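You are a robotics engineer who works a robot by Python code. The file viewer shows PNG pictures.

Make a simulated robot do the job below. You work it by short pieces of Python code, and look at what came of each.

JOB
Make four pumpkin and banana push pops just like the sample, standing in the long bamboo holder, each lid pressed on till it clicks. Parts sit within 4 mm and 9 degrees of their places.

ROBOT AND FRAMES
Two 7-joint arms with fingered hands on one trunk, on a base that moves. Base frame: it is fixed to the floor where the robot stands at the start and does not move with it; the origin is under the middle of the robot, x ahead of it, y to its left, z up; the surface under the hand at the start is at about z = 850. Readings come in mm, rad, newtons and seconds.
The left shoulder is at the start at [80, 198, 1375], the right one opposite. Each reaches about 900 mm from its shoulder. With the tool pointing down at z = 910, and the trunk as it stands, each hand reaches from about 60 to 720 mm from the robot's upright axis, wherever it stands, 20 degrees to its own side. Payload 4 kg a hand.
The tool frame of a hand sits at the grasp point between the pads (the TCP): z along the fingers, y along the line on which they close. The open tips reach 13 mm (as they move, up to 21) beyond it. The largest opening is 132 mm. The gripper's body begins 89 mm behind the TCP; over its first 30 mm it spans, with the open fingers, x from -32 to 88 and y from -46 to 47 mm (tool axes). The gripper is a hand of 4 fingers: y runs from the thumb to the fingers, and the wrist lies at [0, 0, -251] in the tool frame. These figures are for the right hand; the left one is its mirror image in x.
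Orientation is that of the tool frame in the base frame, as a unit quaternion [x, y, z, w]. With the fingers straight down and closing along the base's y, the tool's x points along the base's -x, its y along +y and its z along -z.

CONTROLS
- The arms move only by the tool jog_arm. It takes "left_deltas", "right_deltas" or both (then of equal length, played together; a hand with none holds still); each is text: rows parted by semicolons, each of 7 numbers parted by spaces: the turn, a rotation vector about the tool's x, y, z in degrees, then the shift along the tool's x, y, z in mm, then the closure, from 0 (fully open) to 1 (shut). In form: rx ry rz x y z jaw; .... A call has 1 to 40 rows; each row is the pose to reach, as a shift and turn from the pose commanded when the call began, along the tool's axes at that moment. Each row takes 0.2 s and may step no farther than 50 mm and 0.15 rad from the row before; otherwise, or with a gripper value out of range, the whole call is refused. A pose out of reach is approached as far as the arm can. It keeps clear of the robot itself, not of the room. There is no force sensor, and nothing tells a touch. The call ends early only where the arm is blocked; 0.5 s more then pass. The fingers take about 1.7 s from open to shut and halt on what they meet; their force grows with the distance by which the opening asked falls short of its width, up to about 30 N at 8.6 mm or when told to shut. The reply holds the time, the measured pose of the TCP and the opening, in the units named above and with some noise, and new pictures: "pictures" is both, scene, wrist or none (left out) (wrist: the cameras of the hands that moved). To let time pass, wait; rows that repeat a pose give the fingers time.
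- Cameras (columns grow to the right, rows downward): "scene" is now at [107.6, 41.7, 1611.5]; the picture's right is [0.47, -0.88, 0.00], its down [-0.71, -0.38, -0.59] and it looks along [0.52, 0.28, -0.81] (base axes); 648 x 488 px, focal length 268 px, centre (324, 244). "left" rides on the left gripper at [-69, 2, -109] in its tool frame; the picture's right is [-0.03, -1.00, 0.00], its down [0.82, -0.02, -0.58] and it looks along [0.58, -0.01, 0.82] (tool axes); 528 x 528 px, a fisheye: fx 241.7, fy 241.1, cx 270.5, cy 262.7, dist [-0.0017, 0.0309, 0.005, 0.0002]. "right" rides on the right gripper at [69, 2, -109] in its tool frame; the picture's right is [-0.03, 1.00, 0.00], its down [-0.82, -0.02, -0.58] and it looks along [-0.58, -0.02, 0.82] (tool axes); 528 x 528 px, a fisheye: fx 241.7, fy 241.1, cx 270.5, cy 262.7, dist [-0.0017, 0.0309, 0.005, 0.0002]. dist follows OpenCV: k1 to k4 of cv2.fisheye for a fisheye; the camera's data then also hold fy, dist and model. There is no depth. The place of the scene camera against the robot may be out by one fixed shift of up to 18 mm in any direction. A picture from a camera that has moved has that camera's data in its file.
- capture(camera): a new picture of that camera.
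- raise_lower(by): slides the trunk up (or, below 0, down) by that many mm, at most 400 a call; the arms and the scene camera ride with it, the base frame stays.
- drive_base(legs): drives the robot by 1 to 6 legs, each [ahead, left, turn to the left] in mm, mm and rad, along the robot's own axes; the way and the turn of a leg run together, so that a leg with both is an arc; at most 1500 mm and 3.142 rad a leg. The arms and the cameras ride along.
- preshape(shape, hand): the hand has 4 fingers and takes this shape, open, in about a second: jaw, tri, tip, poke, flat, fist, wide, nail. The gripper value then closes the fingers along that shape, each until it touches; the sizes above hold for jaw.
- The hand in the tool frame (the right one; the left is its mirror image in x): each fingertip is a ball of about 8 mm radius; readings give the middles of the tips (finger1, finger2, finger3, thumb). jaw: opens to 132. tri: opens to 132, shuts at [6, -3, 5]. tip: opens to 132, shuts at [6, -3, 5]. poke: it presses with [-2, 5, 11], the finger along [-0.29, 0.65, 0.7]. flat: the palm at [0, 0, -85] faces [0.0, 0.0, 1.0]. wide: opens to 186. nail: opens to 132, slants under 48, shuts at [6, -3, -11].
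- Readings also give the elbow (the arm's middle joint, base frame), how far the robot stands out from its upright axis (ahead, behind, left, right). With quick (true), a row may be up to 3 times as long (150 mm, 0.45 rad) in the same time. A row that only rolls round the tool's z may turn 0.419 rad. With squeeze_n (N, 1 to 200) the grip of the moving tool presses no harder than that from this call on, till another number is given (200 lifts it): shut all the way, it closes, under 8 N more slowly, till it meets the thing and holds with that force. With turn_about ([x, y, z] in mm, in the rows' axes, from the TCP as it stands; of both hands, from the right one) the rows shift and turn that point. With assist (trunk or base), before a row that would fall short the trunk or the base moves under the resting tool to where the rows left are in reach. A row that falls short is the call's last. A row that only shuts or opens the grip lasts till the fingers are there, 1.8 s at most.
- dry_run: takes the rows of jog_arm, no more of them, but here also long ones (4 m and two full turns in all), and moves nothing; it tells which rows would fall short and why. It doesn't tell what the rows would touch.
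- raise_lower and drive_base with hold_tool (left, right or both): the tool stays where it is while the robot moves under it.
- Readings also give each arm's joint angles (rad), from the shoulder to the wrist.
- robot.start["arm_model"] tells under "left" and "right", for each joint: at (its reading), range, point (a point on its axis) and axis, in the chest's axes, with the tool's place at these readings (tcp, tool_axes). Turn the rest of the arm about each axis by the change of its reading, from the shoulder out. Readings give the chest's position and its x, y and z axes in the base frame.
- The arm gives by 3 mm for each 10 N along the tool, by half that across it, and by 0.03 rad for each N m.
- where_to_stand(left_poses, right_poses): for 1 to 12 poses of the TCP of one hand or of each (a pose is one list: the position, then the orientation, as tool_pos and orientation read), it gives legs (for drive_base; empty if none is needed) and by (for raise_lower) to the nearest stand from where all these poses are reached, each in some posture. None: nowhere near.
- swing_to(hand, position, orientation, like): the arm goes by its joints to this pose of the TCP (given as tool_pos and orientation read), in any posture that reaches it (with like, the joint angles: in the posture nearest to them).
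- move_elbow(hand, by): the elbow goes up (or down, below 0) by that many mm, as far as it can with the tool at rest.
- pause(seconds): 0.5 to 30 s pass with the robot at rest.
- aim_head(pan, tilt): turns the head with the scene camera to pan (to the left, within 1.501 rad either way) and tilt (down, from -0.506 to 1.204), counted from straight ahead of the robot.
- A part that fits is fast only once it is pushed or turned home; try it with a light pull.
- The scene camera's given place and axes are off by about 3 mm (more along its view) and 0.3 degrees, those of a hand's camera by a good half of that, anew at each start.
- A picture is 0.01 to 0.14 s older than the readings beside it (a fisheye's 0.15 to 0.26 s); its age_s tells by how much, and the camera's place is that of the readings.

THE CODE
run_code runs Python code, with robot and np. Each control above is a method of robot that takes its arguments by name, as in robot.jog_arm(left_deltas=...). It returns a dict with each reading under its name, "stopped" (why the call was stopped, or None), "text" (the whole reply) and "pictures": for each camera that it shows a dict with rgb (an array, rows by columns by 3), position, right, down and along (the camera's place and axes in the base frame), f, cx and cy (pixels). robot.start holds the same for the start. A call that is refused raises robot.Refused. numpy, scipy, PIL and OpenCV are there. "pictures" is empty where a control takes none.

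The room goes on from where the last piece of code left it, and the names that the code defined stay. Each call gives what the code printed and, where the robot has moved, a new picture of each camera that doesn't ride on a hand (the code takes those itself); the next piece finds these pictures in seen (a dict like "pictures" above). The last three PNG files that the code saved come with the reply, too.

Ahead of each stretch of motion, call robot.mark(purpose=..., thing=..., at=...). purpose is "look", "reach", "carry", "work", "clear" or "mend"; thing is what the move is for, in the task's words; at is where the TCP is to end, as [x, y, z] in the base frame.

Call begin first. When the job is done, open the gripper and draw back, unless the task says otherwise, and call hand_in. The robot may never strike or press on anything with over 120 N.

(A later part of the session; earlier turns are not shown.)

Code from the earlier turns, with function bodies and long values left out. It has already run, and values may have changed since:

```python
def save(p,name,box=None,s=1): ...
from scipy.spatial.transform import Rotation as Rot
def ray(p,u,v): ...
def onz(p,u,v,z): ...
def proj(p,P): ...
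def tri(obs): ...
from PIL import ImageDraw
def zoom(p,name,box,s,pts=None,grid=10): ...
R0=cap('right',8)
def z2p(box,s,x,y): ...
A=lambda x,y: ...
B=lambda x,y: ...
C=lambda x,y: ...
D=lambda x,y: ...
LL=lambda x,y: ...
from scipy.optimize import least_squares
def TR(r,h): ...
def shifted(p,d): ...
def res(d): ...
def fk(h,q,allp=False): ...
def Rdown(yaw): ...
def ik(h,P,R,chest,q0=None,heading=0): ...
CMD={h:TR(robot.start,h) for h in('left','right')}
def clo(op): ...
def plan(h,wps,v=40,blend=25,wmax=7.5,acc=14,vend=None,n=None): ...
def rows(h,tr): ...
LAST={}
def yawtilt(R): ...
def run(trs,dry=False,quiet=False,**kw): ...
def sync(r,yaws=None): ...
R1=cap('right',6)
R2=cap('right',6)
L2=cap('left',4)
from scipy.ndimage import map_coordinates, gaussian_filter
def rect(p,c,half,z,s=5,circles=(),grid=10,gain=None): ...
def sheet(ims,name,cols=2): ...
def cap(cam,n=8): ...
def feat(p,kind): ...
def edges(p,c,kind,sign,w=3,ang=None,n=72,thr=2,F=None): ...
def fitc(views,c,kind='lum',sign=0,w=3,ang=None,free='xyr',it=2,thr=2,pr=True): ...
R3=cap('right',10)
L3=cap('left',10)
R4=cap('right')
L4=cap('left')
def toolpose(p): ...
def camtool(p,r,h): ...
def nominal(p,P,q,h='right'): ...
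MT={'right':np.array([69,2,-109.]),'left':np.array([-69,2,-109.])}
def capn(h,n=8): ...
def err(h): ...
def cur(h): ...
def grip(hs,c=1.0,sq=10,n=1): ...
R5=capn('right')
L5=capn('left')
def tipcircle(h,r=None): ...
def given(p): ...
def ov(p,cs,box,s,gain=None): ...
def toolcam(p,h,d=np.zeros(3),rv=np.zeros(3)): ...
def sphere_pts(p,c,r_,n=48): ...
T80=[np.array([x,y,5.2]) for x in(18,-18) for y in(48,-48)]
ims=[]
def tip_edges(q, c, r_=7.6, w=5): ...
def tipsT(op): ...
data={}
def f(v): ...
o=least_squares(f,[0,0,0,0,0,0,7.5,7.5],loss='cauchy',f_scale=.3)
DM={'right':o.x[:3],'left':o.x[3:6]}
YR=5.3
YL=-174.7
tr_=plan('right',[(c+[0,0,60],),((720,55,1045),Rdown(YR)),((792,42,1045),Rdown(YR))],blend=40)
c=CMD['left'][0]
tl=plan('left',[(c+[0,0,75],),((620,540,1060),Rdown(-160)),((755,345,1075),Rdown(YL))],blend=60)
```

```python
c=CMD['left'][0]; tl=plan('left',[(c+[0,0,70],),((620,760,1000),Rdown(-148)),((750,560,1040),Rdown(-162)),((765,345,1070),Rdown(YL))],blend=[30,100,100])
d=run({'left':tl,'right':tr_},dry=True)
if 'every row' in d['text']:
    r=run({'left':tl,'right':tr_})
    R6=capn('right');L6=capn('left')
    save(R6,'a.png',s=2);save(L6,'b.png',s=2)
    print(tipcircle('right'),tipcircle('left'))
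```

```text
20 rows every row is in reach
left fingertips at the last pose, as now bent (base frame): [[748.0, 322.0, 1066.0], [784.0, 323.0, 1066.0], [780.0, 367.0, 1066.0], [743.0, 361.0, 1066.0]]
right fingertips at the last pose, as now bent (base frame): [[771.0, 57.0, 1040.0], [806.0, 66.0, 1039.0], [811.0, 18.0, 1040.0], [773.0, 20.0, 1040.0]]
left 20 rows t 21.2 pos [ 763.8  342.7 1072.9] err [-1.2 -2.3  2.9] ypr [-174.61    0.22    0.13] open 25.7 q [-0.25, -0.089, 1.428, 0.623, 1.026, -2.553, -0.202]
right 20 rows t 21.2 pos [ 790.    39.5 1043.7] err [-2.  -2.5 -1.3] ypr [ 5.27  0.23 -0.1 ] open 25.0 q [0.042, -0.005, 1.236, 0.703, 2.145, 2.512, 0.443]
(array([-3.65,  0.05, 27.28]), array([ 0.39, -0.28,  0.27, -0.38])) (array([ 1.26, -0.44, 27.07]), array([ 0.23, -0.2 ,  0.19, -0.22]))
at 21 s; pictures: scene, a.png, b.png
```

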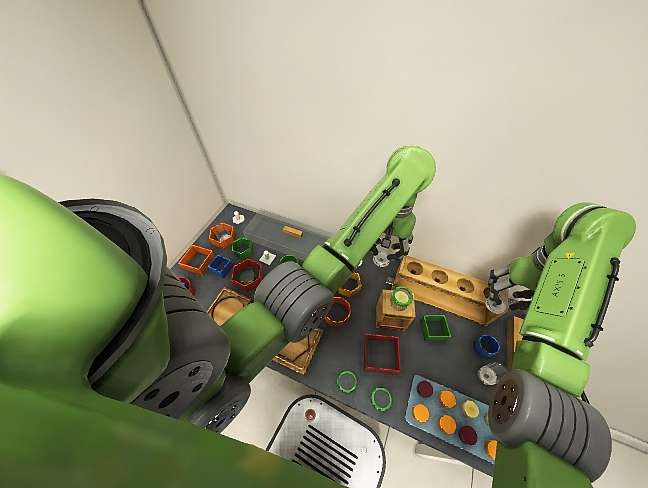

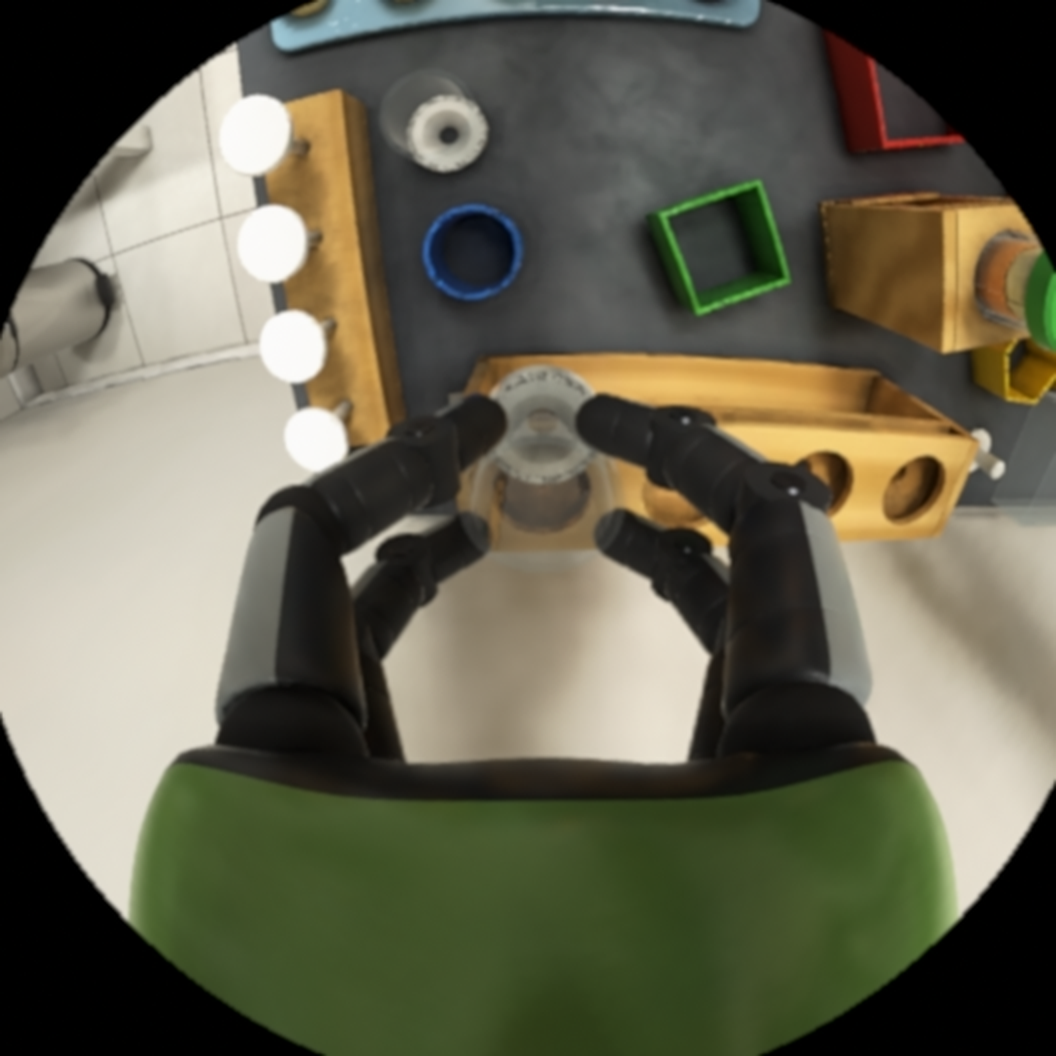

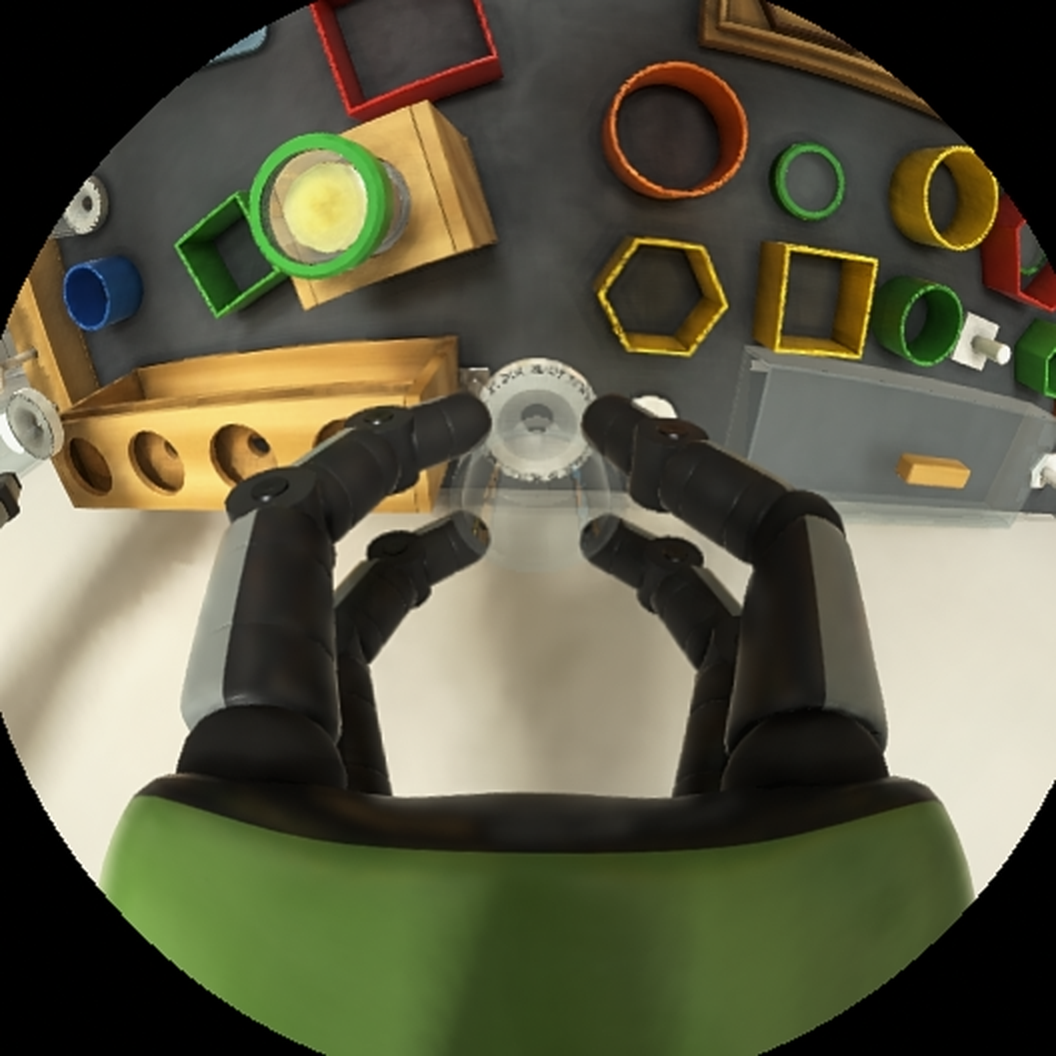

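```python
def fixcam(p,h):
    q=dict(p); P=p['position']; 
    return q
sheet([rect(R6,(828,148),(55,150),962,4.5),rect(L6,(828,148),(55,150),962,4.5)],'a.png',1)
zf=cur('right')[2]-908.9+859.5
print('funnel',fitc([R6],(793,40,zf,13.7),'lum',1,w=2,thr=.8))
print('funnel L',fitc([L6],(765,343,cur('left')[2]-909.2+859.5,13.7),'lum',1,w=2,thr=.8))
for z in(958,962,966):
    print(z)
    fitc([R6],(840,44,z,22.6),'rb',1,w=4,ang=[(-100,100)])
    fitc([R6],(820,252,z,22.6),'rb',1,w=5)
    fitc([L6],(827,183,z,22.6),'rb',1,w=5)
    fitc([L6],(833,114,z,22.6),'rb',1,w=5)
    fitc([L6],(840,45,z,22.6),'rb',1,w=5)
sheet([rect(R6,(820,42),50,962,8),zoom(L6,None,(100,50,260,180),6)],'b.png',2)
```

```text
fit [793.52  39.7  994.3   13.83] n 53 mad 0.10
funnel [793.52  39.7  994.3   13.83]
fit [ 766.27  342.76 1023.2    13.93] n 72 mad 0.09
funnel L [ 766.27  342.76 1023.2    13.93]
958
fit [843.91  43.37 958.    21.6 ] n 41 mad 0.48
fit [820.29 256.38 958.    21.23] n 72 mad 0.50
fit [826.72 177.   958.    21.51] n 49 mad 0.32
fit [832.73 110.14 958.    24.01] n 46 mad 0.21
fit [839.68  41.96 958.    25.  ] n 59 mad 0.48
962
fit [841.98  43.33 962.    20.7 ] n 41 mad 0.62
fit [819.02 254.54 962.    22.28] n 72 mad 0.28
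fit [824.31 178.36 962.    20.3 ] n 50 mad 0.40
fit [831.74 110.04 962.    20.9 ] n 63 mad 0.45
fit [838.46  41.52 962.    21.18] n 70 mad 0.45
966
fit [839.52  43.26 966.    20.24] n 41 mad 0.58
fit [817.24 250.18 966.    21.97] n 72 mad 0.26
fit [823.09 181.14 966.    20.83] n 48 mad 0.31
fit [829.5  114.01 966.    20.68] n 64 mad 0.40
fit [837.33  45.62 966.    20.21] n 72 mad 0.33
at 21 s; pictures: a.png, b.png
```

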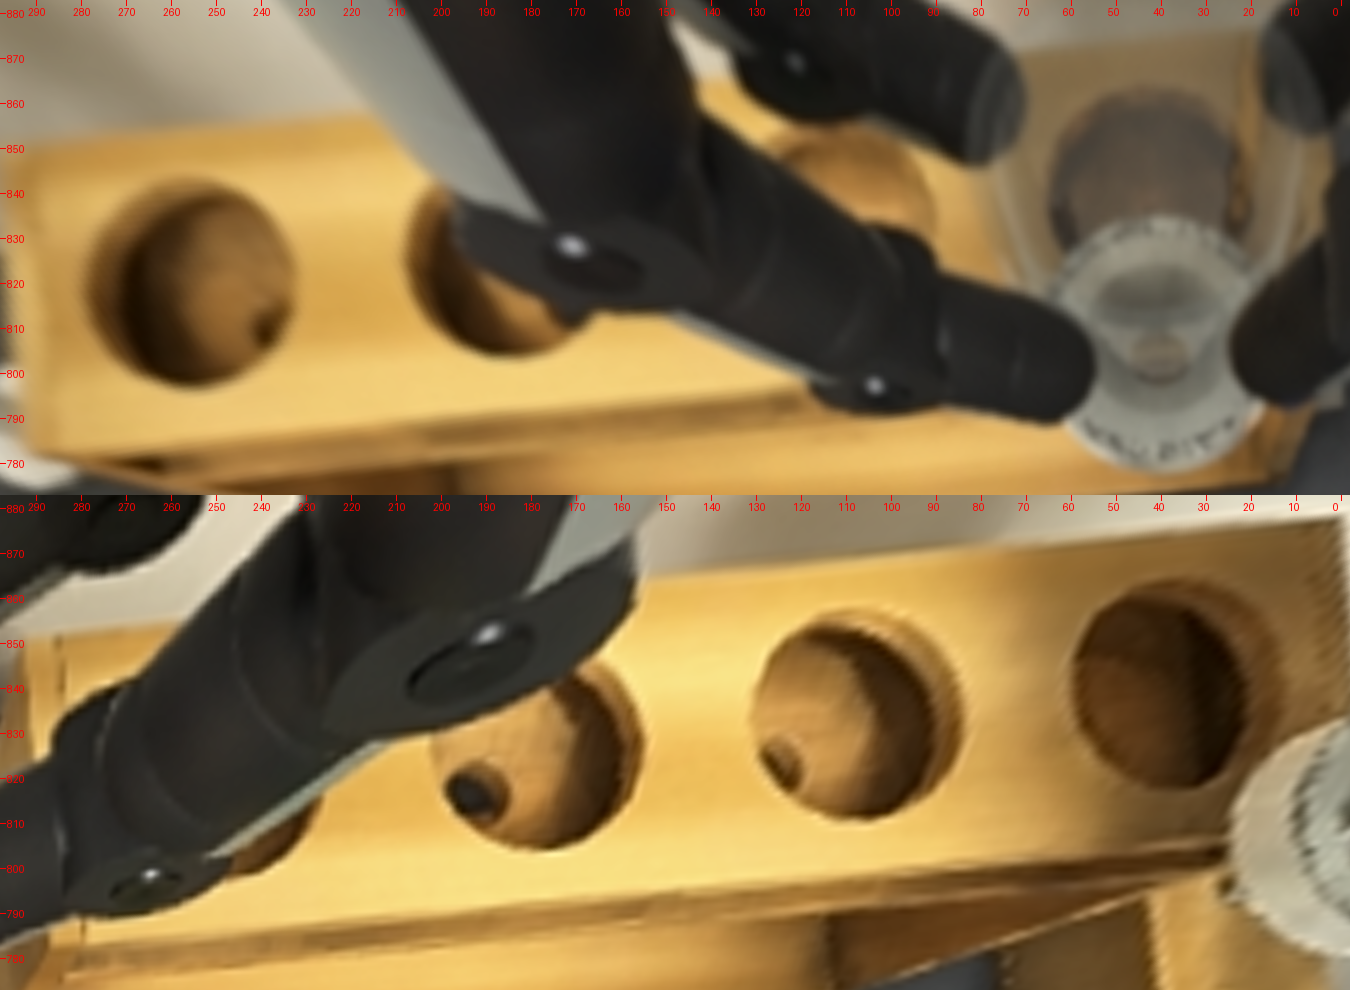

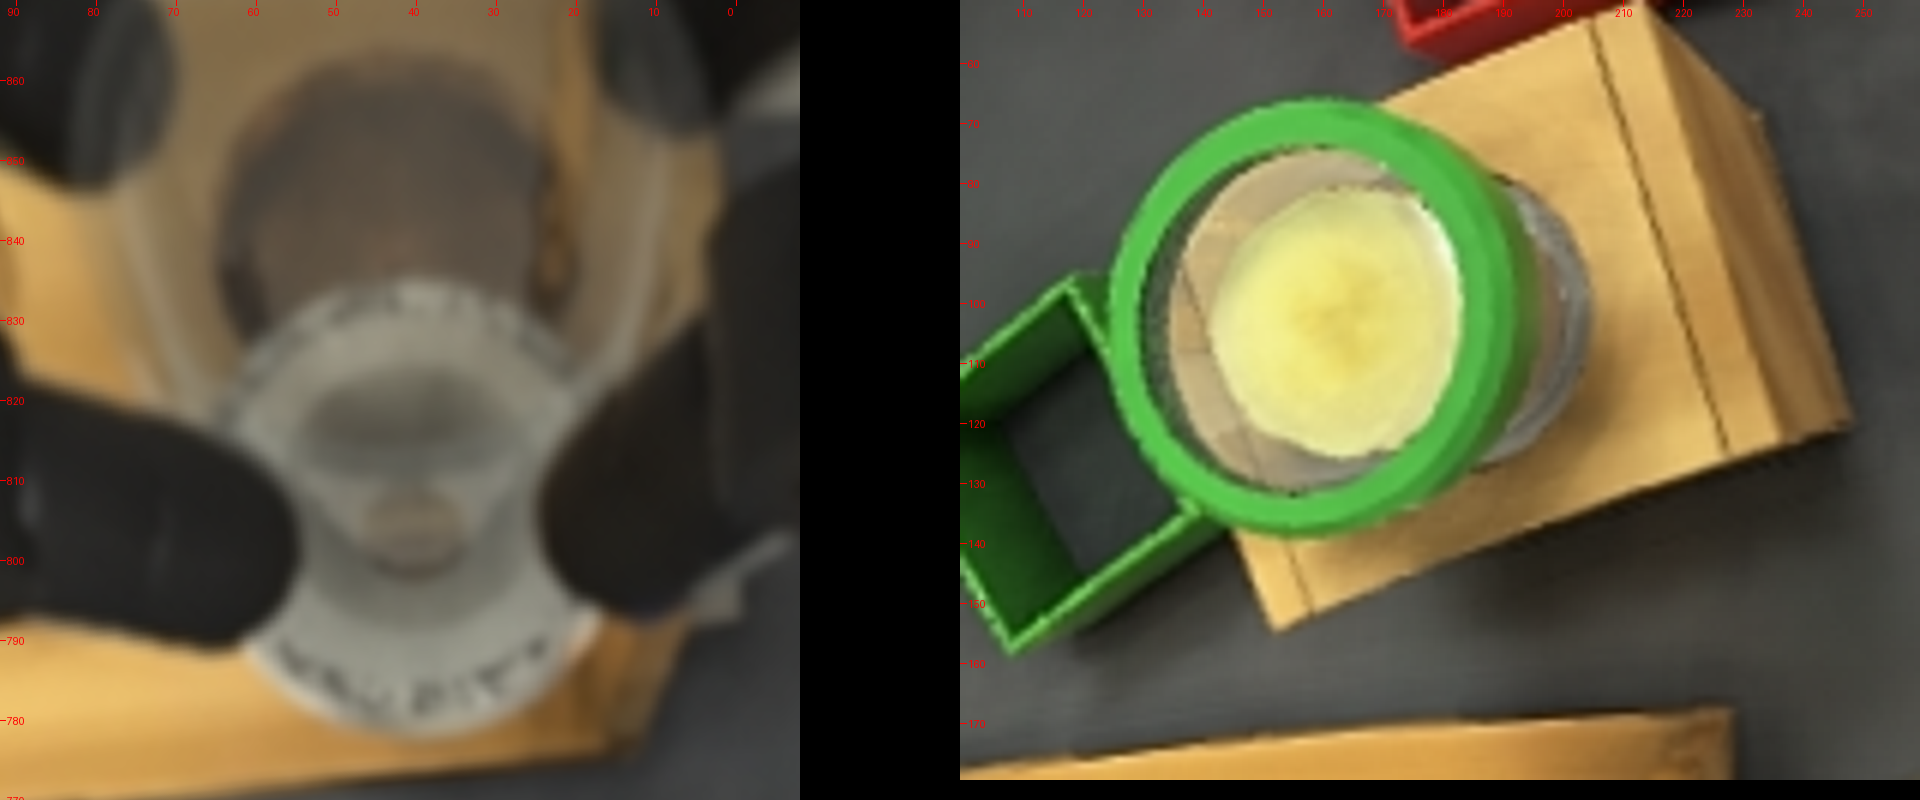

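```python
HM=dict(c=np.array([827.8,147.0]),th=np.radians(5.5),pitch=69.5,r=23.0,vf=-33.5,vb=34.0,z=966.)
def hframe(m): 
    e_u=np.array([-np.sin(m['th']),np.cos(m['th']),0]);e_v=np.array([np.cos(m['th']),np.sin(m['th']),0]);return np.r_[m['c'],m['z']],e_u,e_v
def holepos(k,m=None):
    m=m or HM; c,eu,ev=hframe(m); return c+eu*m['pitch']*(2.5-k)
def hsamples(m,holes=(1,2,3,4)):
    c,eu,ev=hframe(m); S=[]
    for k in holes:
        for t in np.radians(np.arange(0,360,6)):
            n=np.array([np.cos(t),np.sin(t),0]); S.append((k,holepos(k,m)+m['r']*n,n))
    for u in np.arange(-125,126,3.):
        S.append(('b',c+eu*u+ev*m['vb'],-ev)); S.append(('f',c+eu*u+ev*m['vf'],ev))
    return S   # normal points into the top plate
def hedges(p,m,w,holes):
    a=p['rgb'].astype(np.float32); lin=(a/255)**2.2; out=[]
    s=np.arange(-w-2,w+2.01,.1)
    for k,P,n in hsamples(m,holes):
        uv=proj(p,P+s[:,None]*n)
        if uv.min()<3 or uv.max()>524 or np.hypot(*(uv[0]-264))>290: continue
        col=np.stack([map_coordinates(lin[...,j],[uv[:,1],uv[:,0]],order=1) for j in range(3)],1); g8=255*col**(1/2.2)
        ins=g8[-12:].mean(0)
        if not(ins[0]>95 and ins[0]-ins[2]>40): continue
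        if g8[:,0].min()<55 and (g8[:,0]-g8[:,2])[np.argmin(g8[:,0])]<12: continue
        px=np.linalg.norm(uv[-1]-uv[0])/(s[-1]-s[0])
        f=-col[:,2] if k=='b' else col[:,0]
        g=np.gradient(gaussian_filter(f,max(5/px,1),mode='nearest'))*10/px/(np.abs(f).max()+.01)
        g[:20]=0;g[-20:]=0
        pk=[i for i in range(21,len(s)-21) if g[i]>=g[i-1] and g[i]>g[i+1] and g[i]>max(.035,.4*g.max())]
        if pk: out.append((k,uv[pk[-1]]))
    return out
def hres(m,pos,E):
    c,eu,ev=hframe(m); o=[]
    for k,d in E:
        Q=pos+d*(m['z']-pos[2])/d[2]
        o.append((Q-c)@ev-m['vb'] if k=='b' else (Q-c)@ev-m['vf'] if k=='f' else np.linalg.norm(Q-holepos(k,m))-m['r'])
    return np.array(o)
def locate(p,holes=(1,2,3,4),d0=(0,0,0),ws=(3.5,2,1.3),pr=True,zprior=1.0):
    """shift of the camera that makes the picture agree with the holder model"""
    d=np.array(d0,float)
    for w in ws:
        q=shifted(p,d); Eu=hedges(q,HM,w,holes); E=[(k,ray(q,*e)) for k,e in Eu]
        o=least_squares(lambda v:np.r_[hres(HM,p['position']+v,E),zprior*(v[2]-d0[2])*.3],d,loss='cauchy',f_scale=.3); d=o.x
    q=shifted(p,d); q['E']=Eu; q['d']=d
    if 'tcp' in p: q['tcp']=p['tcp']+d
    if pr: print('locate d',d,'n',{k:sum(1 for e in Eu if e[0]==k) for k in list(holes)+['f','b']},'mad %.2f'%np.median(np.abs(o.fun)))
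    return q
def showloc(q,c=(828,147),half=(50,150),s=4.5,extra=()):
    im=rect(q,c,half,HM['z'],s,circles=[(*holepos(k),HM['r']) for k in(1,2,3,4)]+list(extra)); d=ImageDraw.Draw(im)
    hx,hy=(half,half) if np.isscalar(half) else half
    for k,e in q.get('E',[]):
        Q=onz(q,*e,HM['z']); u,v=(c[1]+hy-Q[1])*s,(c[0]+hx-Q[0])*s; d.ellipse([u-1,v-1,u+1,v+1],fill='cyan')
    return im
for it in range(3):
    qs=[locate(p) for p in(R6,L6)]
    Es=[[(k,ray(q,*e)) for k,e in q['E']] for q in qs]
    keys=['th','pitch','r','vf','vb']
    def f(v):
        m=dict(HM); m.update(dict(zip(keys,v[:5]))); m['c']=v[5:7]; m['z']=v[7]
        return np.r_[np.concatenate([hres(m,p['position']+v[8+3*i:11+3*i],Es[i]) for i,p in enumerate((R6,L6))]),v[8:]*.3]
    o=least_squares(f,np.r_[[HM[k] for k in keys],HM['c'],HM['z'],qs[0]['d'],qs[1]['d']],loss='cauchy',f_scale=.3,x_scale=np.r_[.01,np.ones(13)])
    HM.update(dict(zip(keys,o.x[:5])));HM['c']=o.x[5:7];HM['z']=o.x[7];print(np.degrees(HM['th']),HM,o.x[8:])
qs=[locate(p) for p in(R6,L6)]
sheet([showloc(q) for q in qs],'a.png',1)
print([holepos(k) for k in(1,2,3,4)])
```

```text
locate d [ 0.96  1.1  -1.16] n {1: 60, 2: 32, 3: 12, 4: 36, 'f': 44, 'b': 39} mad 0.22
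locate d [ 0.97 -1.45 -2.13] n {1: 14, 2: 39, 3: 60, 4: 52, 'f': 60, 'b': 26} mad 0.26
5.411037317497571 {'c': array([722.7 , 335.85]), 'th': np.float64(0.09444041713861438), 'pitch': np.float64(0.28757175579510824), 'r': np.float64(0.09508068959215624), 'vf': np.float64(-0.14072928504687415), 'vb': np.float64(0.13990895377496135), 'z': np.float64(1156.008429532765)} [ -0.04 300.54   0.04  24.29  -0.   -22.75]
locate d [0. 0. 0.] n {1: 0, 2: 0, 3: 0, 4: 0, 'f': 0, 'b': 0} mad 0.00
locate d [  12.84 -123.16   -0.04] n {1: 0, 2: 0, 3: 0, 4: 0, 'f': 0, 'b': 2} mad 0.17
9.384573432784963 {'c': array([710.46, 334.86]), 'th': np.float64(0.16379170529728437), 'pitch': np.float64(0.2875717557951091), 'r': np.float64(0.09508068959215624), 'vf': np.float64(-0.14072928504687415), 'vb': np.float64(-12.128658209467396), 'z': np.float64(1179.6292751449737)} [ 0.  0. -0.  0.  0. -0.]
locate d [0. 0. 0.] n {1: 0, 2: 0, 3: 0, 4: 0, 'f': 0, 'b': 0} mad 0.00
locate d [0. 0. 0.] n {1: 0, 2: 0, 3: 0, 4: 0, 'f': 0, 'b': 0} mad 0.00
9.384573432784963 {'c': array([710.46, 334.86]), 'th': np.float64(0.16379170529728437), 'pitch': np.float64(0.2875717557951091), 'r': np.float64(0.09508068959215624), 'vf': np.float64(-0.14072928504687415), 'vb': np.float64(-12.128658209467396), 'z': np.float64(1179.6292751449737)} [0. 0. 0. 0. 0. 0.]
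locate d [0. 0. 0.] n {1: 0, 2: 0, 3: 0, 4: 0, 'f': 0, 'b': 0} mad 0.00
locate d [0. 0. 0.] n {1: 0, 2: 0, 3: 0, 4: 0, 'f': 0, 'b': 0} mad 0.00
[array([ 710.39,  335.29, 1179.63]), array([ 710.44,  335.  , 1179.63]), array([ 710.48,  334.72, 1179.63]), array([ 710.53,  334.44, 1179.63])]
at 21 s; pictures: a.png
```

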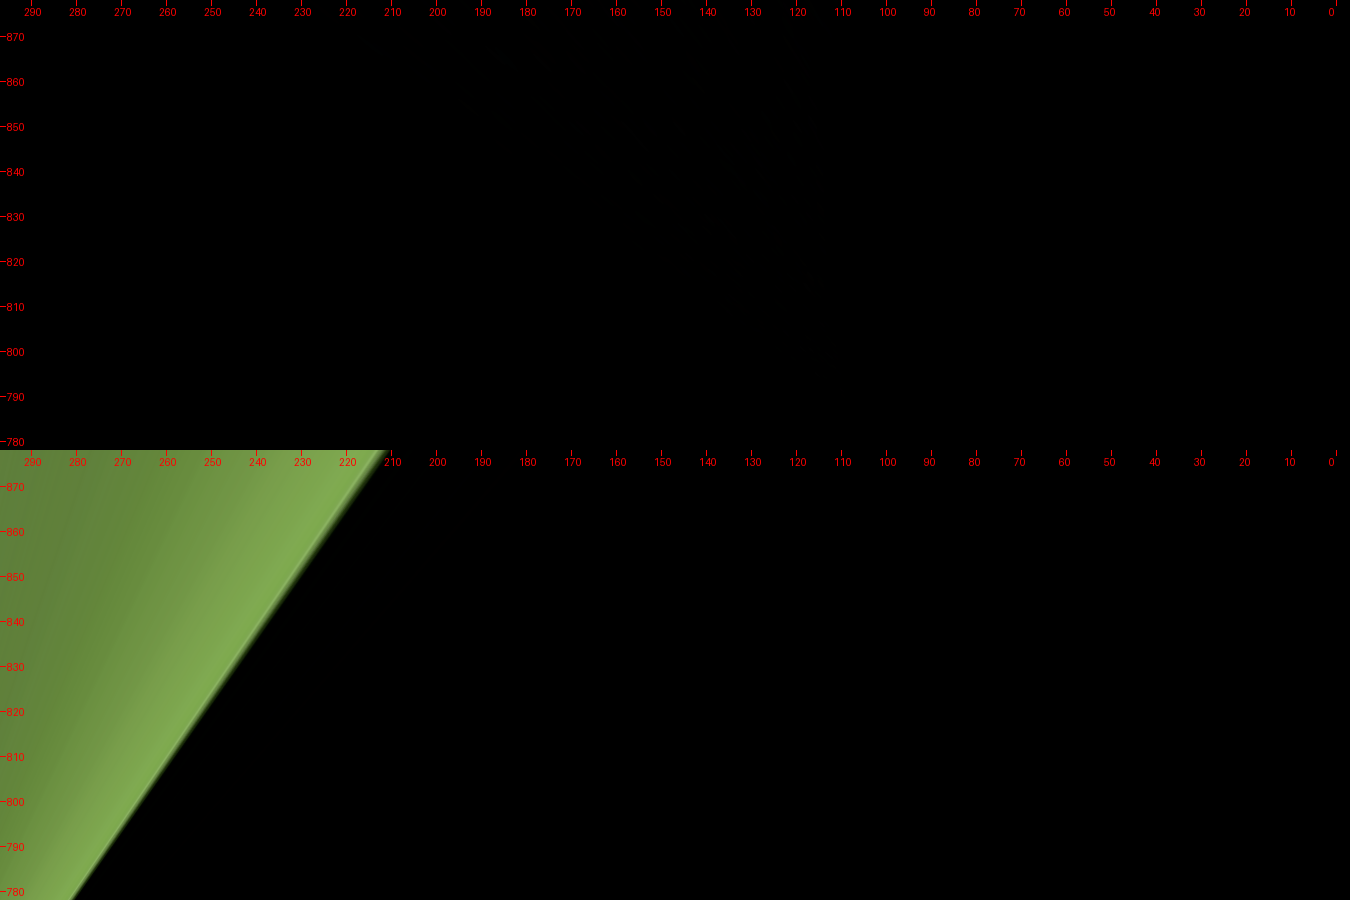

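```python
HM=dict(c=np.array([827.8,147.0]),th=np.radians(5.5),pitch=69.5,r=23.0,vf=-33.5,vb=34.0,z=966.)
for it in range(3):
    qs=[locate(p) for p in(R6,L6)]
    Es=[[(k,ray(q,*e)) for k,e in q['E']] for q in qs]
    keys=['th','r','vf','vb']
    def f(v):
        m=dict(HM); m.update(dict(zip(keys,v[:4])))
        return np.concatenate([hres(m,p['position']+v[4+3*i:7+3*i],Es[i]) for i,p in enumerate((R6,L6))])
    o=least_squares(f,np.r_[[HM[k] for k in keys],qs[0]['d'],qs[1]['d']],loss='cauchy',f_scale=.3,x_scale=np.r_[.01,np.ones(9)])
    HM.update(dict(zip(keys,map(float,o.x[:4]))));print(np.degrees(HM['th']),HM,o.x[4:])
qs=[locate(p) for p in(R6,L6)]
sheet([showloc(q) for q in qs],'a.png',1)
print([holepos(k) for k in(1,2,3,4)])
```

```text
locate d [ 0.96  1.1  -1.16] n {1: 60, 2: 32, 3: 12, 4: 36, 'f': 44, 'b': 39} mad 0.22
locate d [ 0.97 -1.45 -2.13] n {1: 14, 2: 39, 3: 60, 4: 52, 'f': 60, 'b': 26} mad 0.26
5.40636286823943 {'c': array([827.8, 147. ]), 'th': 0.09435883260834242, 'pitch': 69.5, 'r': 22.98032370601422, 'vf': -33.97548609323406, 'vb': 33.83525985862179, 'z': 966.0} [ 0.84  1.08 -1.15  0.75 -1.31 -2.  ]
locate d [ 0.84  1.06 -1.14] n {1: 60, 2: 32, 3: 12, 4: 36, 'f': 49, 'b': 39} mad 0.20
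locate d [ 0.83 -1.41 -2.08] n {1: 14, 2: 39, 3: 60, 4: 52, 'f': 71, 'b': 26} mad 0.25
5.401921281366688 {'c': array([827.8, 147. ]), 'th': 0.09428131229339971, 'pitch': 69.5, 'r': 22.974533491034318, 'vf': -34.083133876911724, 'vb': 33.828217029781314, 'z': 966.0} [ 0.81  1.04 -1.12  0.82 -1.4  -2.08]
locate d [ 0.82  1.04 -1.13] n {1: 60, 2: 32, 3: 13, 4: 36, 'f': 50, 'b': 39} mad 0.21
locate d [ 0.83 -1.42 -2.09] n {1: 14, 2: 39, 3: 60, 4: 52, 'f': 71, 'b': 26} mad 0.26
5.404767156856011 {'c': array([827.8, 147. ]), 'th': 0.09433098219079021, 'pitch': 69.5, 'r': 22.975944589696873, 'vf': -34.103176886681936, 'vb': 33.83426001806016, 'z': 966.0} [ 0.81  1.03 -1.12  0.84 -1.43 -2.09]
locate d [ 0.8   1.02 -1.11] n {1: 60, 2: 32, 3: 13, 4: 36, 'f': 50, 'b': 39} mad 0.19
locate d [ 0.81 -1.39 -2.06] n {1: 14, 2: 39, 3: 60, 4: 52, 'f': 71, 'b': 26} mad 0.26
[array([817.98, 250.79, 966.  ]), array([824.53, 181.6 , 966.  ]), array([831.07, 112.4 , 966.  ]), array([837.62,  43.21, 966.  ])]
at 21 s; pictures: a.png
```

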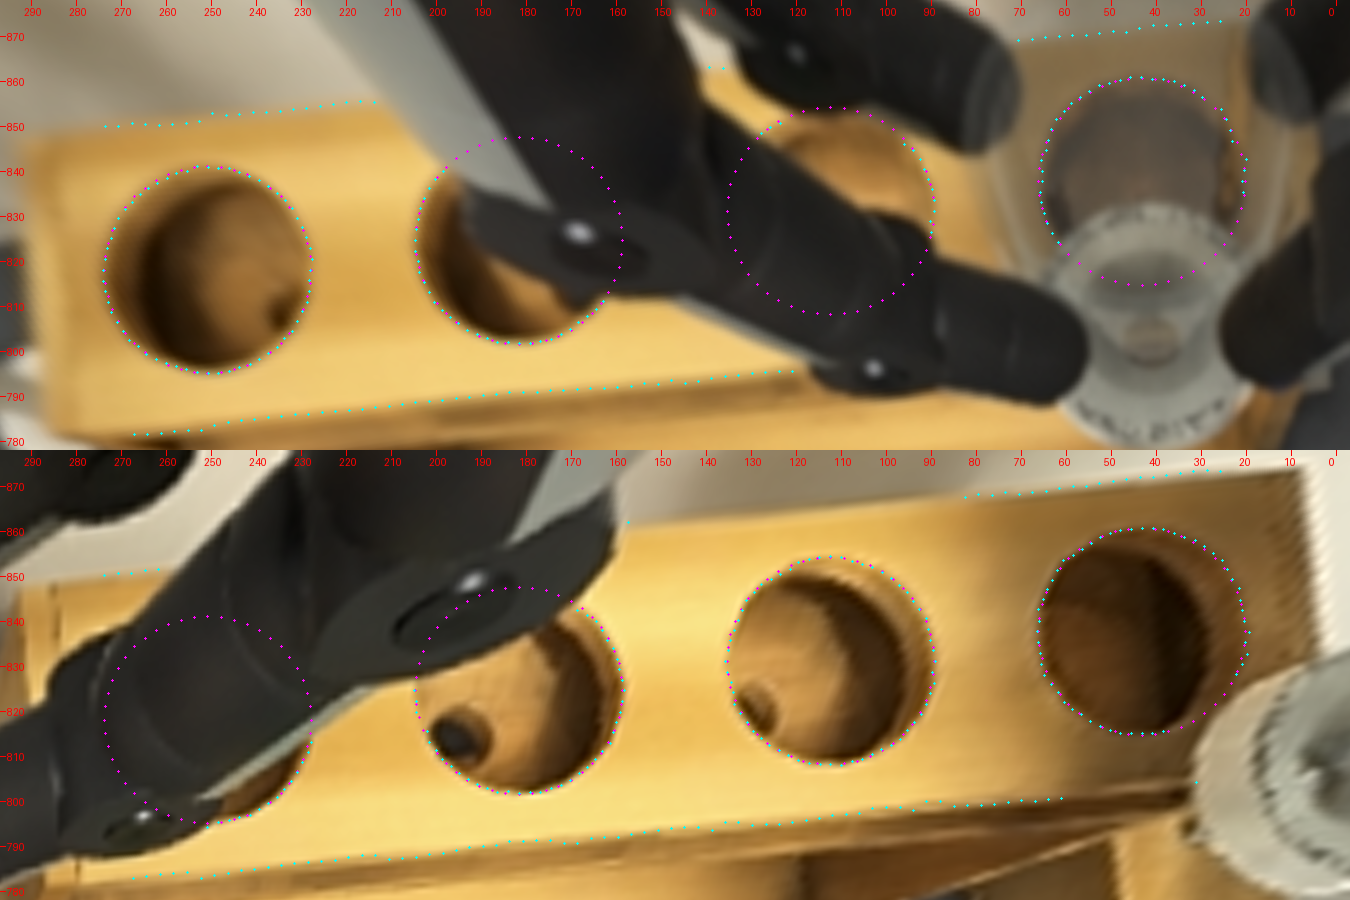

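```python
k_=70/69.5
for k in('pitch','r','vf','vb'): HM[k]*=k_
q=locate(R6); ql=locate(L6)
def funnel(q,h,dz,guess=None):
    tc=tipcircle(h)[0]; c=q['tcp']+q['R']@np.array([tc[0],tc[1],dz])
    return fitc([q],(*c,13.8),'lum',1,w=2,thr=.8,pr=False)
DZ={'right':908.9-859.5,'left':909.2-859.5}
f_=funnel(q,'right',DZ['right']); print(f_,q['tcp'])
def shift(h,d,**kw):
    return run({h:plan(h,[(CMD[h][0]+np.array(d,float),)],**kw)})
d=holepos(4)+[0,0,4+9.5]-f_[:3]; print(d)
c=CMD['right'][0]
run({'right':plan('right',[(c+[d[0],d[1],-4],),(c+d,)],v=20,blend=10)})
R7=locate(capn('right')); f_=funnel(R7,'right',DZ['right']); print(f_,holepos(4)-f_[:3])
sheet([showloc(R7),zoom(R7,None,(170,150,370,320),5)],'a.png',1)
```

```text
locate d [0.07 0.25 0.23] n {1: 60, 2: 32, 3: 13, 4: 36, 'f': 50, 'b': 39} mad 0.21
locate d [-0.11 -0.05 -0.55] n {1: 14, 2: 39, 3: 60, 4: 52, 'f': 74, 'b': 26} mad 0.27
[793.59  39.95 994.51  13.82] [ 790.07   39.75 1043.93]
[ 44.1    2.51 -15.01]
right 5 rows t 22.7 pos [ 834.9   43.3 1029.2] err [-1.2  -1.21 -0.79] ypr [ 5.27  0.23 -0.1 ] open 25.0 q [0.033, 0.236, 0.993, 0.644, 2.234, 2.391, 0.543]
locate d [0.04 0.42 1.09] n {1: 60, 2: 59, 3: 35, 4: 21, 'f': 84, 'b': 33} mad 0.19
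[838.14  43.95 980.88  13.77] [ -0.45  -1.48 -14.88]
at 23 s; pictures: scene, a.png
```

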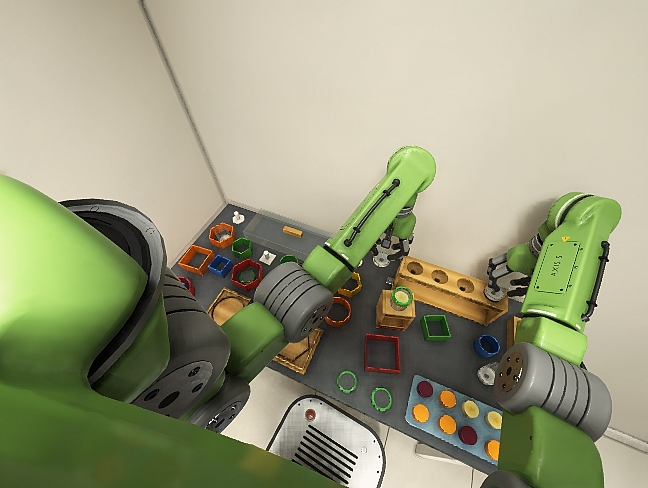

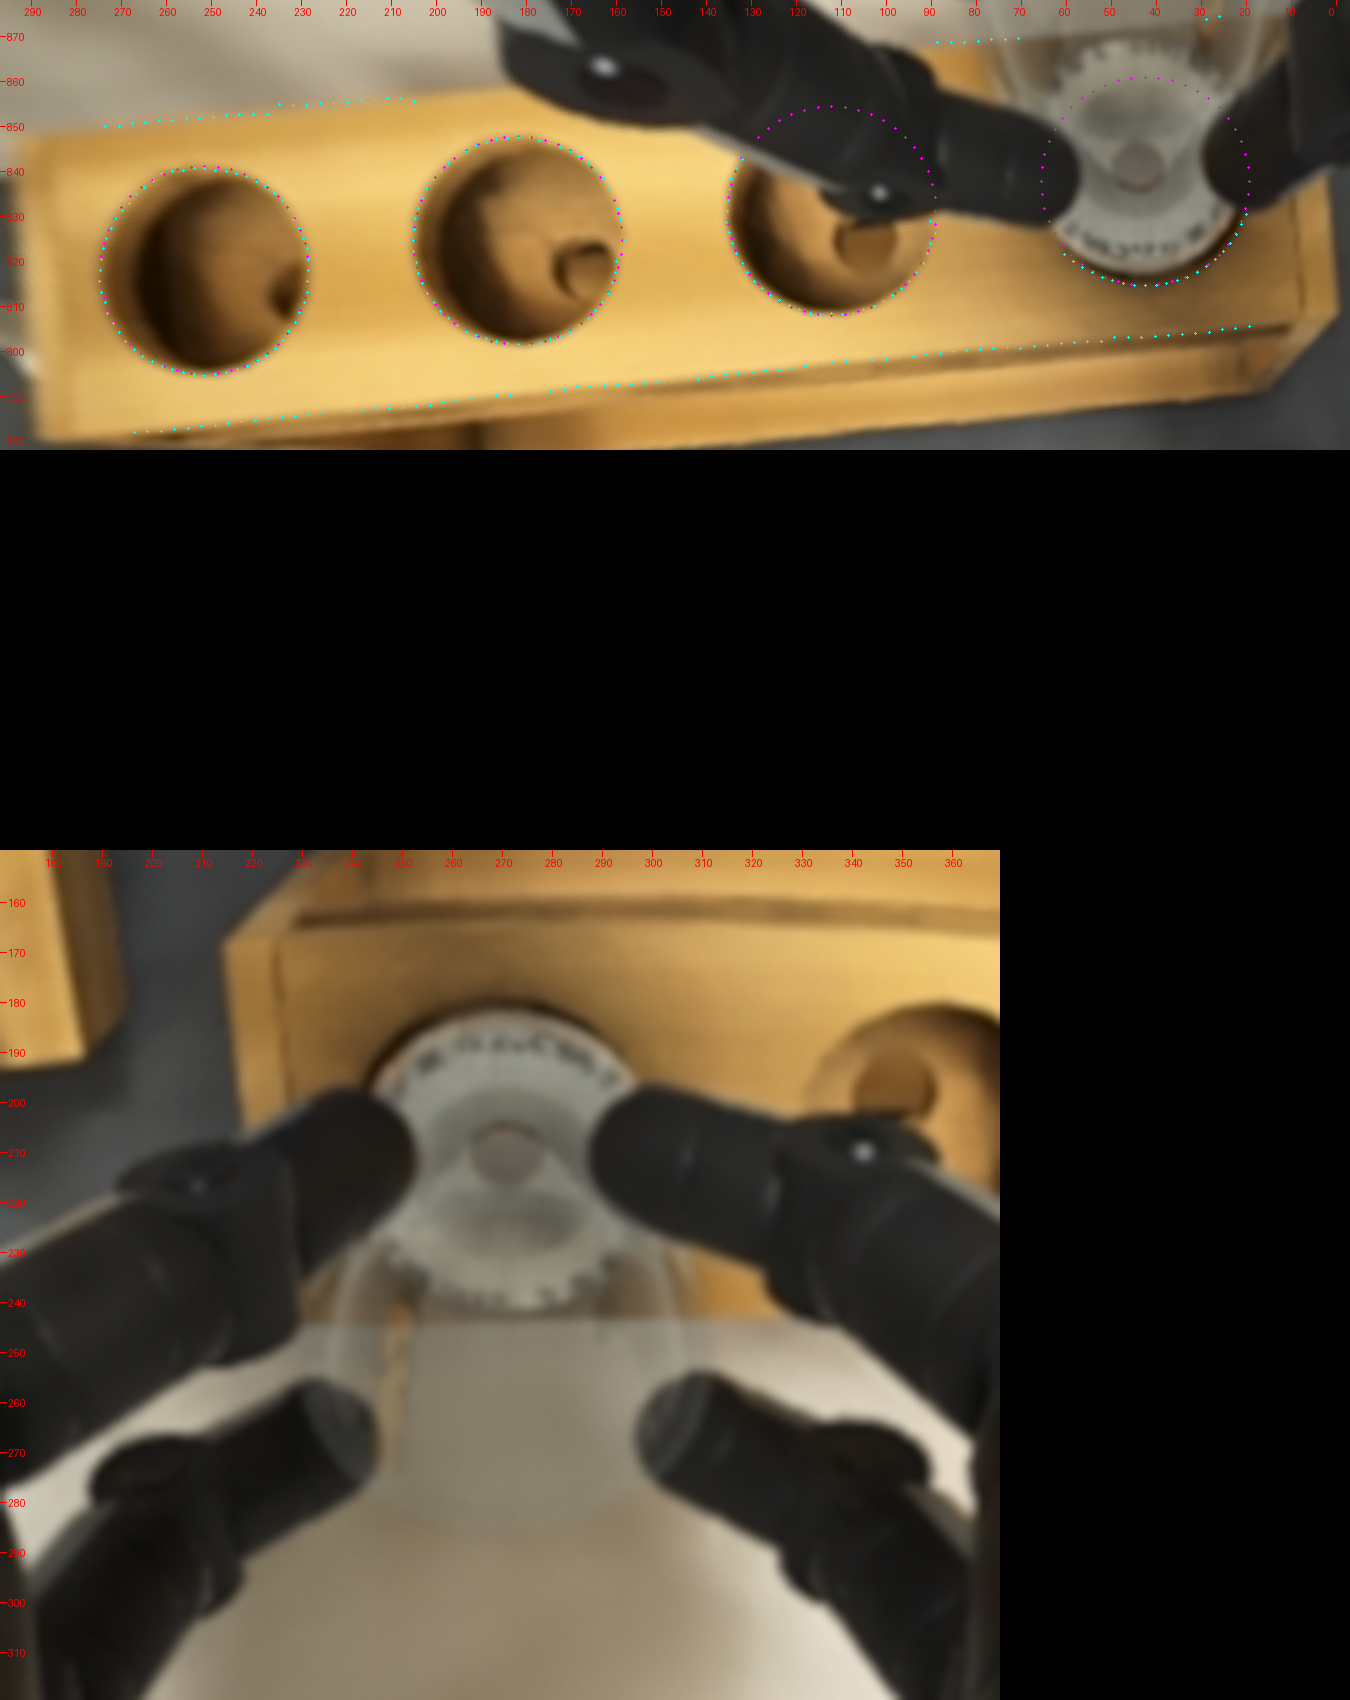

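```python
print(LAST['right_fingertips'])
c=CMD['right'][0]; d=np.array([-.45,-1.5,0])
run({'right':plan('right',[(c+d+[0,0,-1],),(c+d+[0,0,-26],)],v=[2,9],blend=0,acc=6)})
R8=locate(capn('right'),holes=(1,2,3)); f_=funnel(R8,'right',DZ['right']); print(f_,holepos(4)-f_[:3],LAST['right_fingertips'])
sheet([zoom(R8,None,(170,150,370,320),5)],'a.png',1)
```

```text
[[17.8, 15.6, 3.8], [-17.7, 23.1, 3.8], [-18.1, -23.4, 5.0], [18.3, -15.5, 4.1]]
right 6 rows t 24.4 pos [ 835.6   40.8 1004.4] err [-0.05 -2.21  0.41] ypr [ 5.27  0.12 -0.11] open 24.8 q [0.037, 0.236, 0.918, 0.679, 2.288, 2.314, 0.592]
locate d [-1.01  0.71  0.13] n {1: 60, 2: 60, 3: 28, 'f': 84, 'b': 55} mad 0.19
[838.1   41.74 955.12  11.75] [-0.41  0.72 10.88] [[17.8, 15.6, 3.8], [-17.7, 23.1, 3.8], [-18.1, -22.7, 4.2], [18.3, -15.5, 4.1]]
at 24 s; pictures: scene, a.png
```

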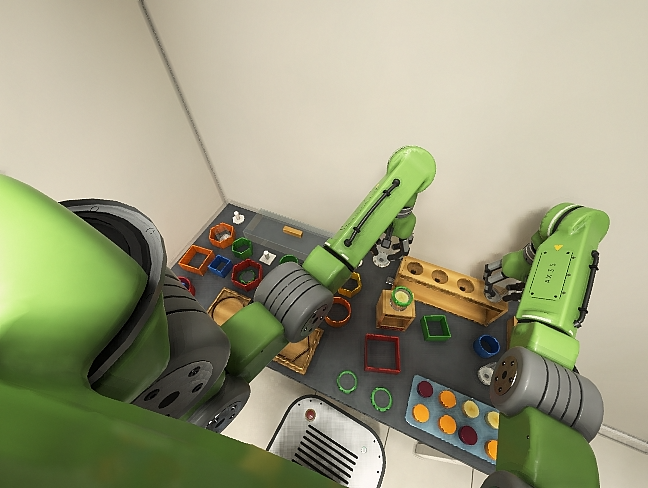

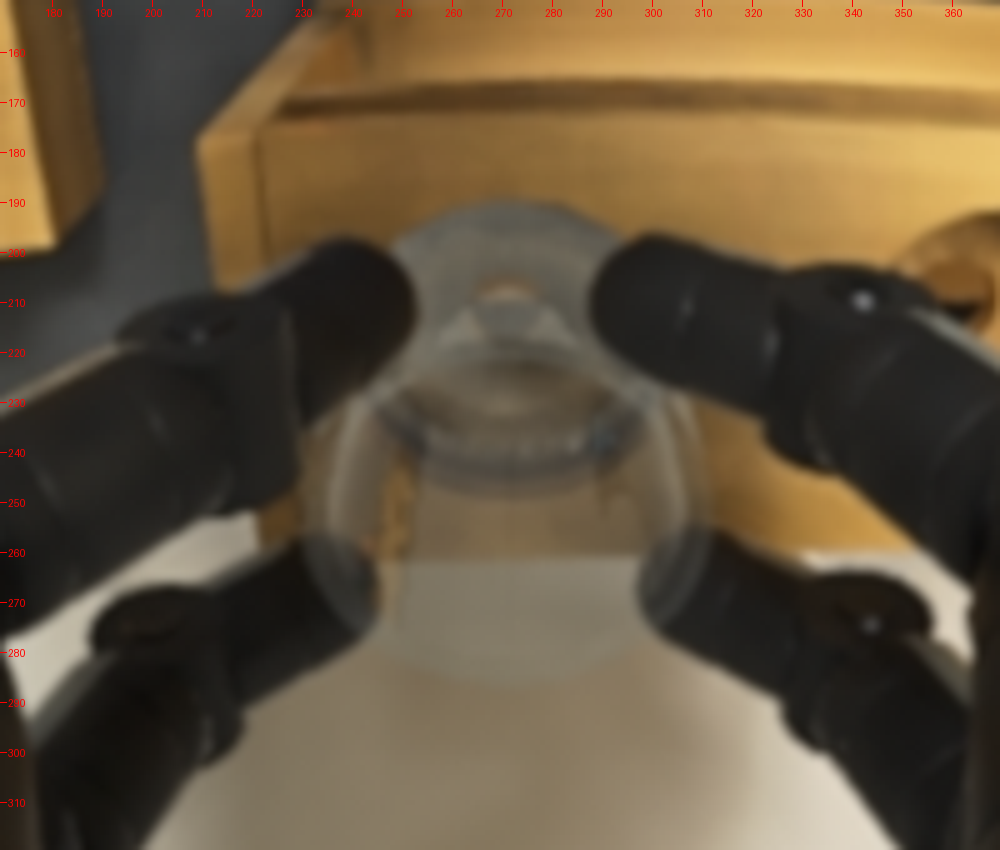

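```python
R6l=locate(R6,pr=False)
def recal(p,h):  # older picture taken with the given place -> calibrated mount
    q=dict(p); Rm=np.stack([p['right'],p['down'],p['along']],1); t=toolcam(p,h); Rt=np.stack([t['right'],t['down'],t['along']],1)
    q['position']=p['position']+Rm@Rt.T@DM[h]; return q
R0c,R1c,R2c,R3c,R4c=[recal(p,'right') for p in(R0,R1,R2,R3,R4)]
R0c=locate(R0c);R3c=locate(R3c)
tB=fitc([R6l],(664,-21,859.5,13.8),'lum',1,w=3,thr=.8)
PL=[]
for (a,b) in [((256,134),B(182,648)),((272,243),B(224,763)),((294,346),B(266,870)),((316,438),B(306,964))]:
    X,e=tri([(R6l,*LL(*a)),(R0c,*b)]); print(X,e)
    PL.append(fitc([R6l,R7,R8,R0c],(*X,19),'blue',-1,w=3,free='xyzr',thr=10))
sheet([rect(p,(760,-95),(130,45),PL[1][2],4,circles=PL) for p in(R6l,R7,R8,R0c)],'a.png',4)
save(R8,'b.png',s=2)
```

```text
locate d [-0.01 -0.37 -1.33] n {1: 33, 2: 58, 3: 60, 4: 52, 'f': 64, 'b': 82} mad 0.28
locate d [-2.81 -1.95  1.79] n {1: 0, 2: 55, 3: 60, 4: 60, 'f': 60, 'b': 61} mad 0.19
fit [665.72 -22.64 859.5   13.53] n 72 mad 0.09
[672.87 -94.02 939.89] [array([ 0.3, -0. ]), array([-0.2,  0.1])]
fit [672.88 -94.98 940.23  18.45] n 143 mad 0.24
[724.49 -90.12 936.89] [array([ 0.6, -0.1]), array([-0.3,  0.1])]
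fit [724.64 -89.73 939.53  18.64] n 266 mad 0.32
[776.37 -83.77 937.08] [array([ 0.3, -0. ]), array([-0.2,  0.1])]
fit [776.41 -84.14 939.49  18.75] n 275 mad 0.27
[825.63 -76.47 940.38] [array([ 0.6, -0.1]), array([-0.3,  0.1])]
fit [828.28 -78.61 938.72  19.01] n 288 mad 0.31
at 24 s; pictures: a.png, b.png
```

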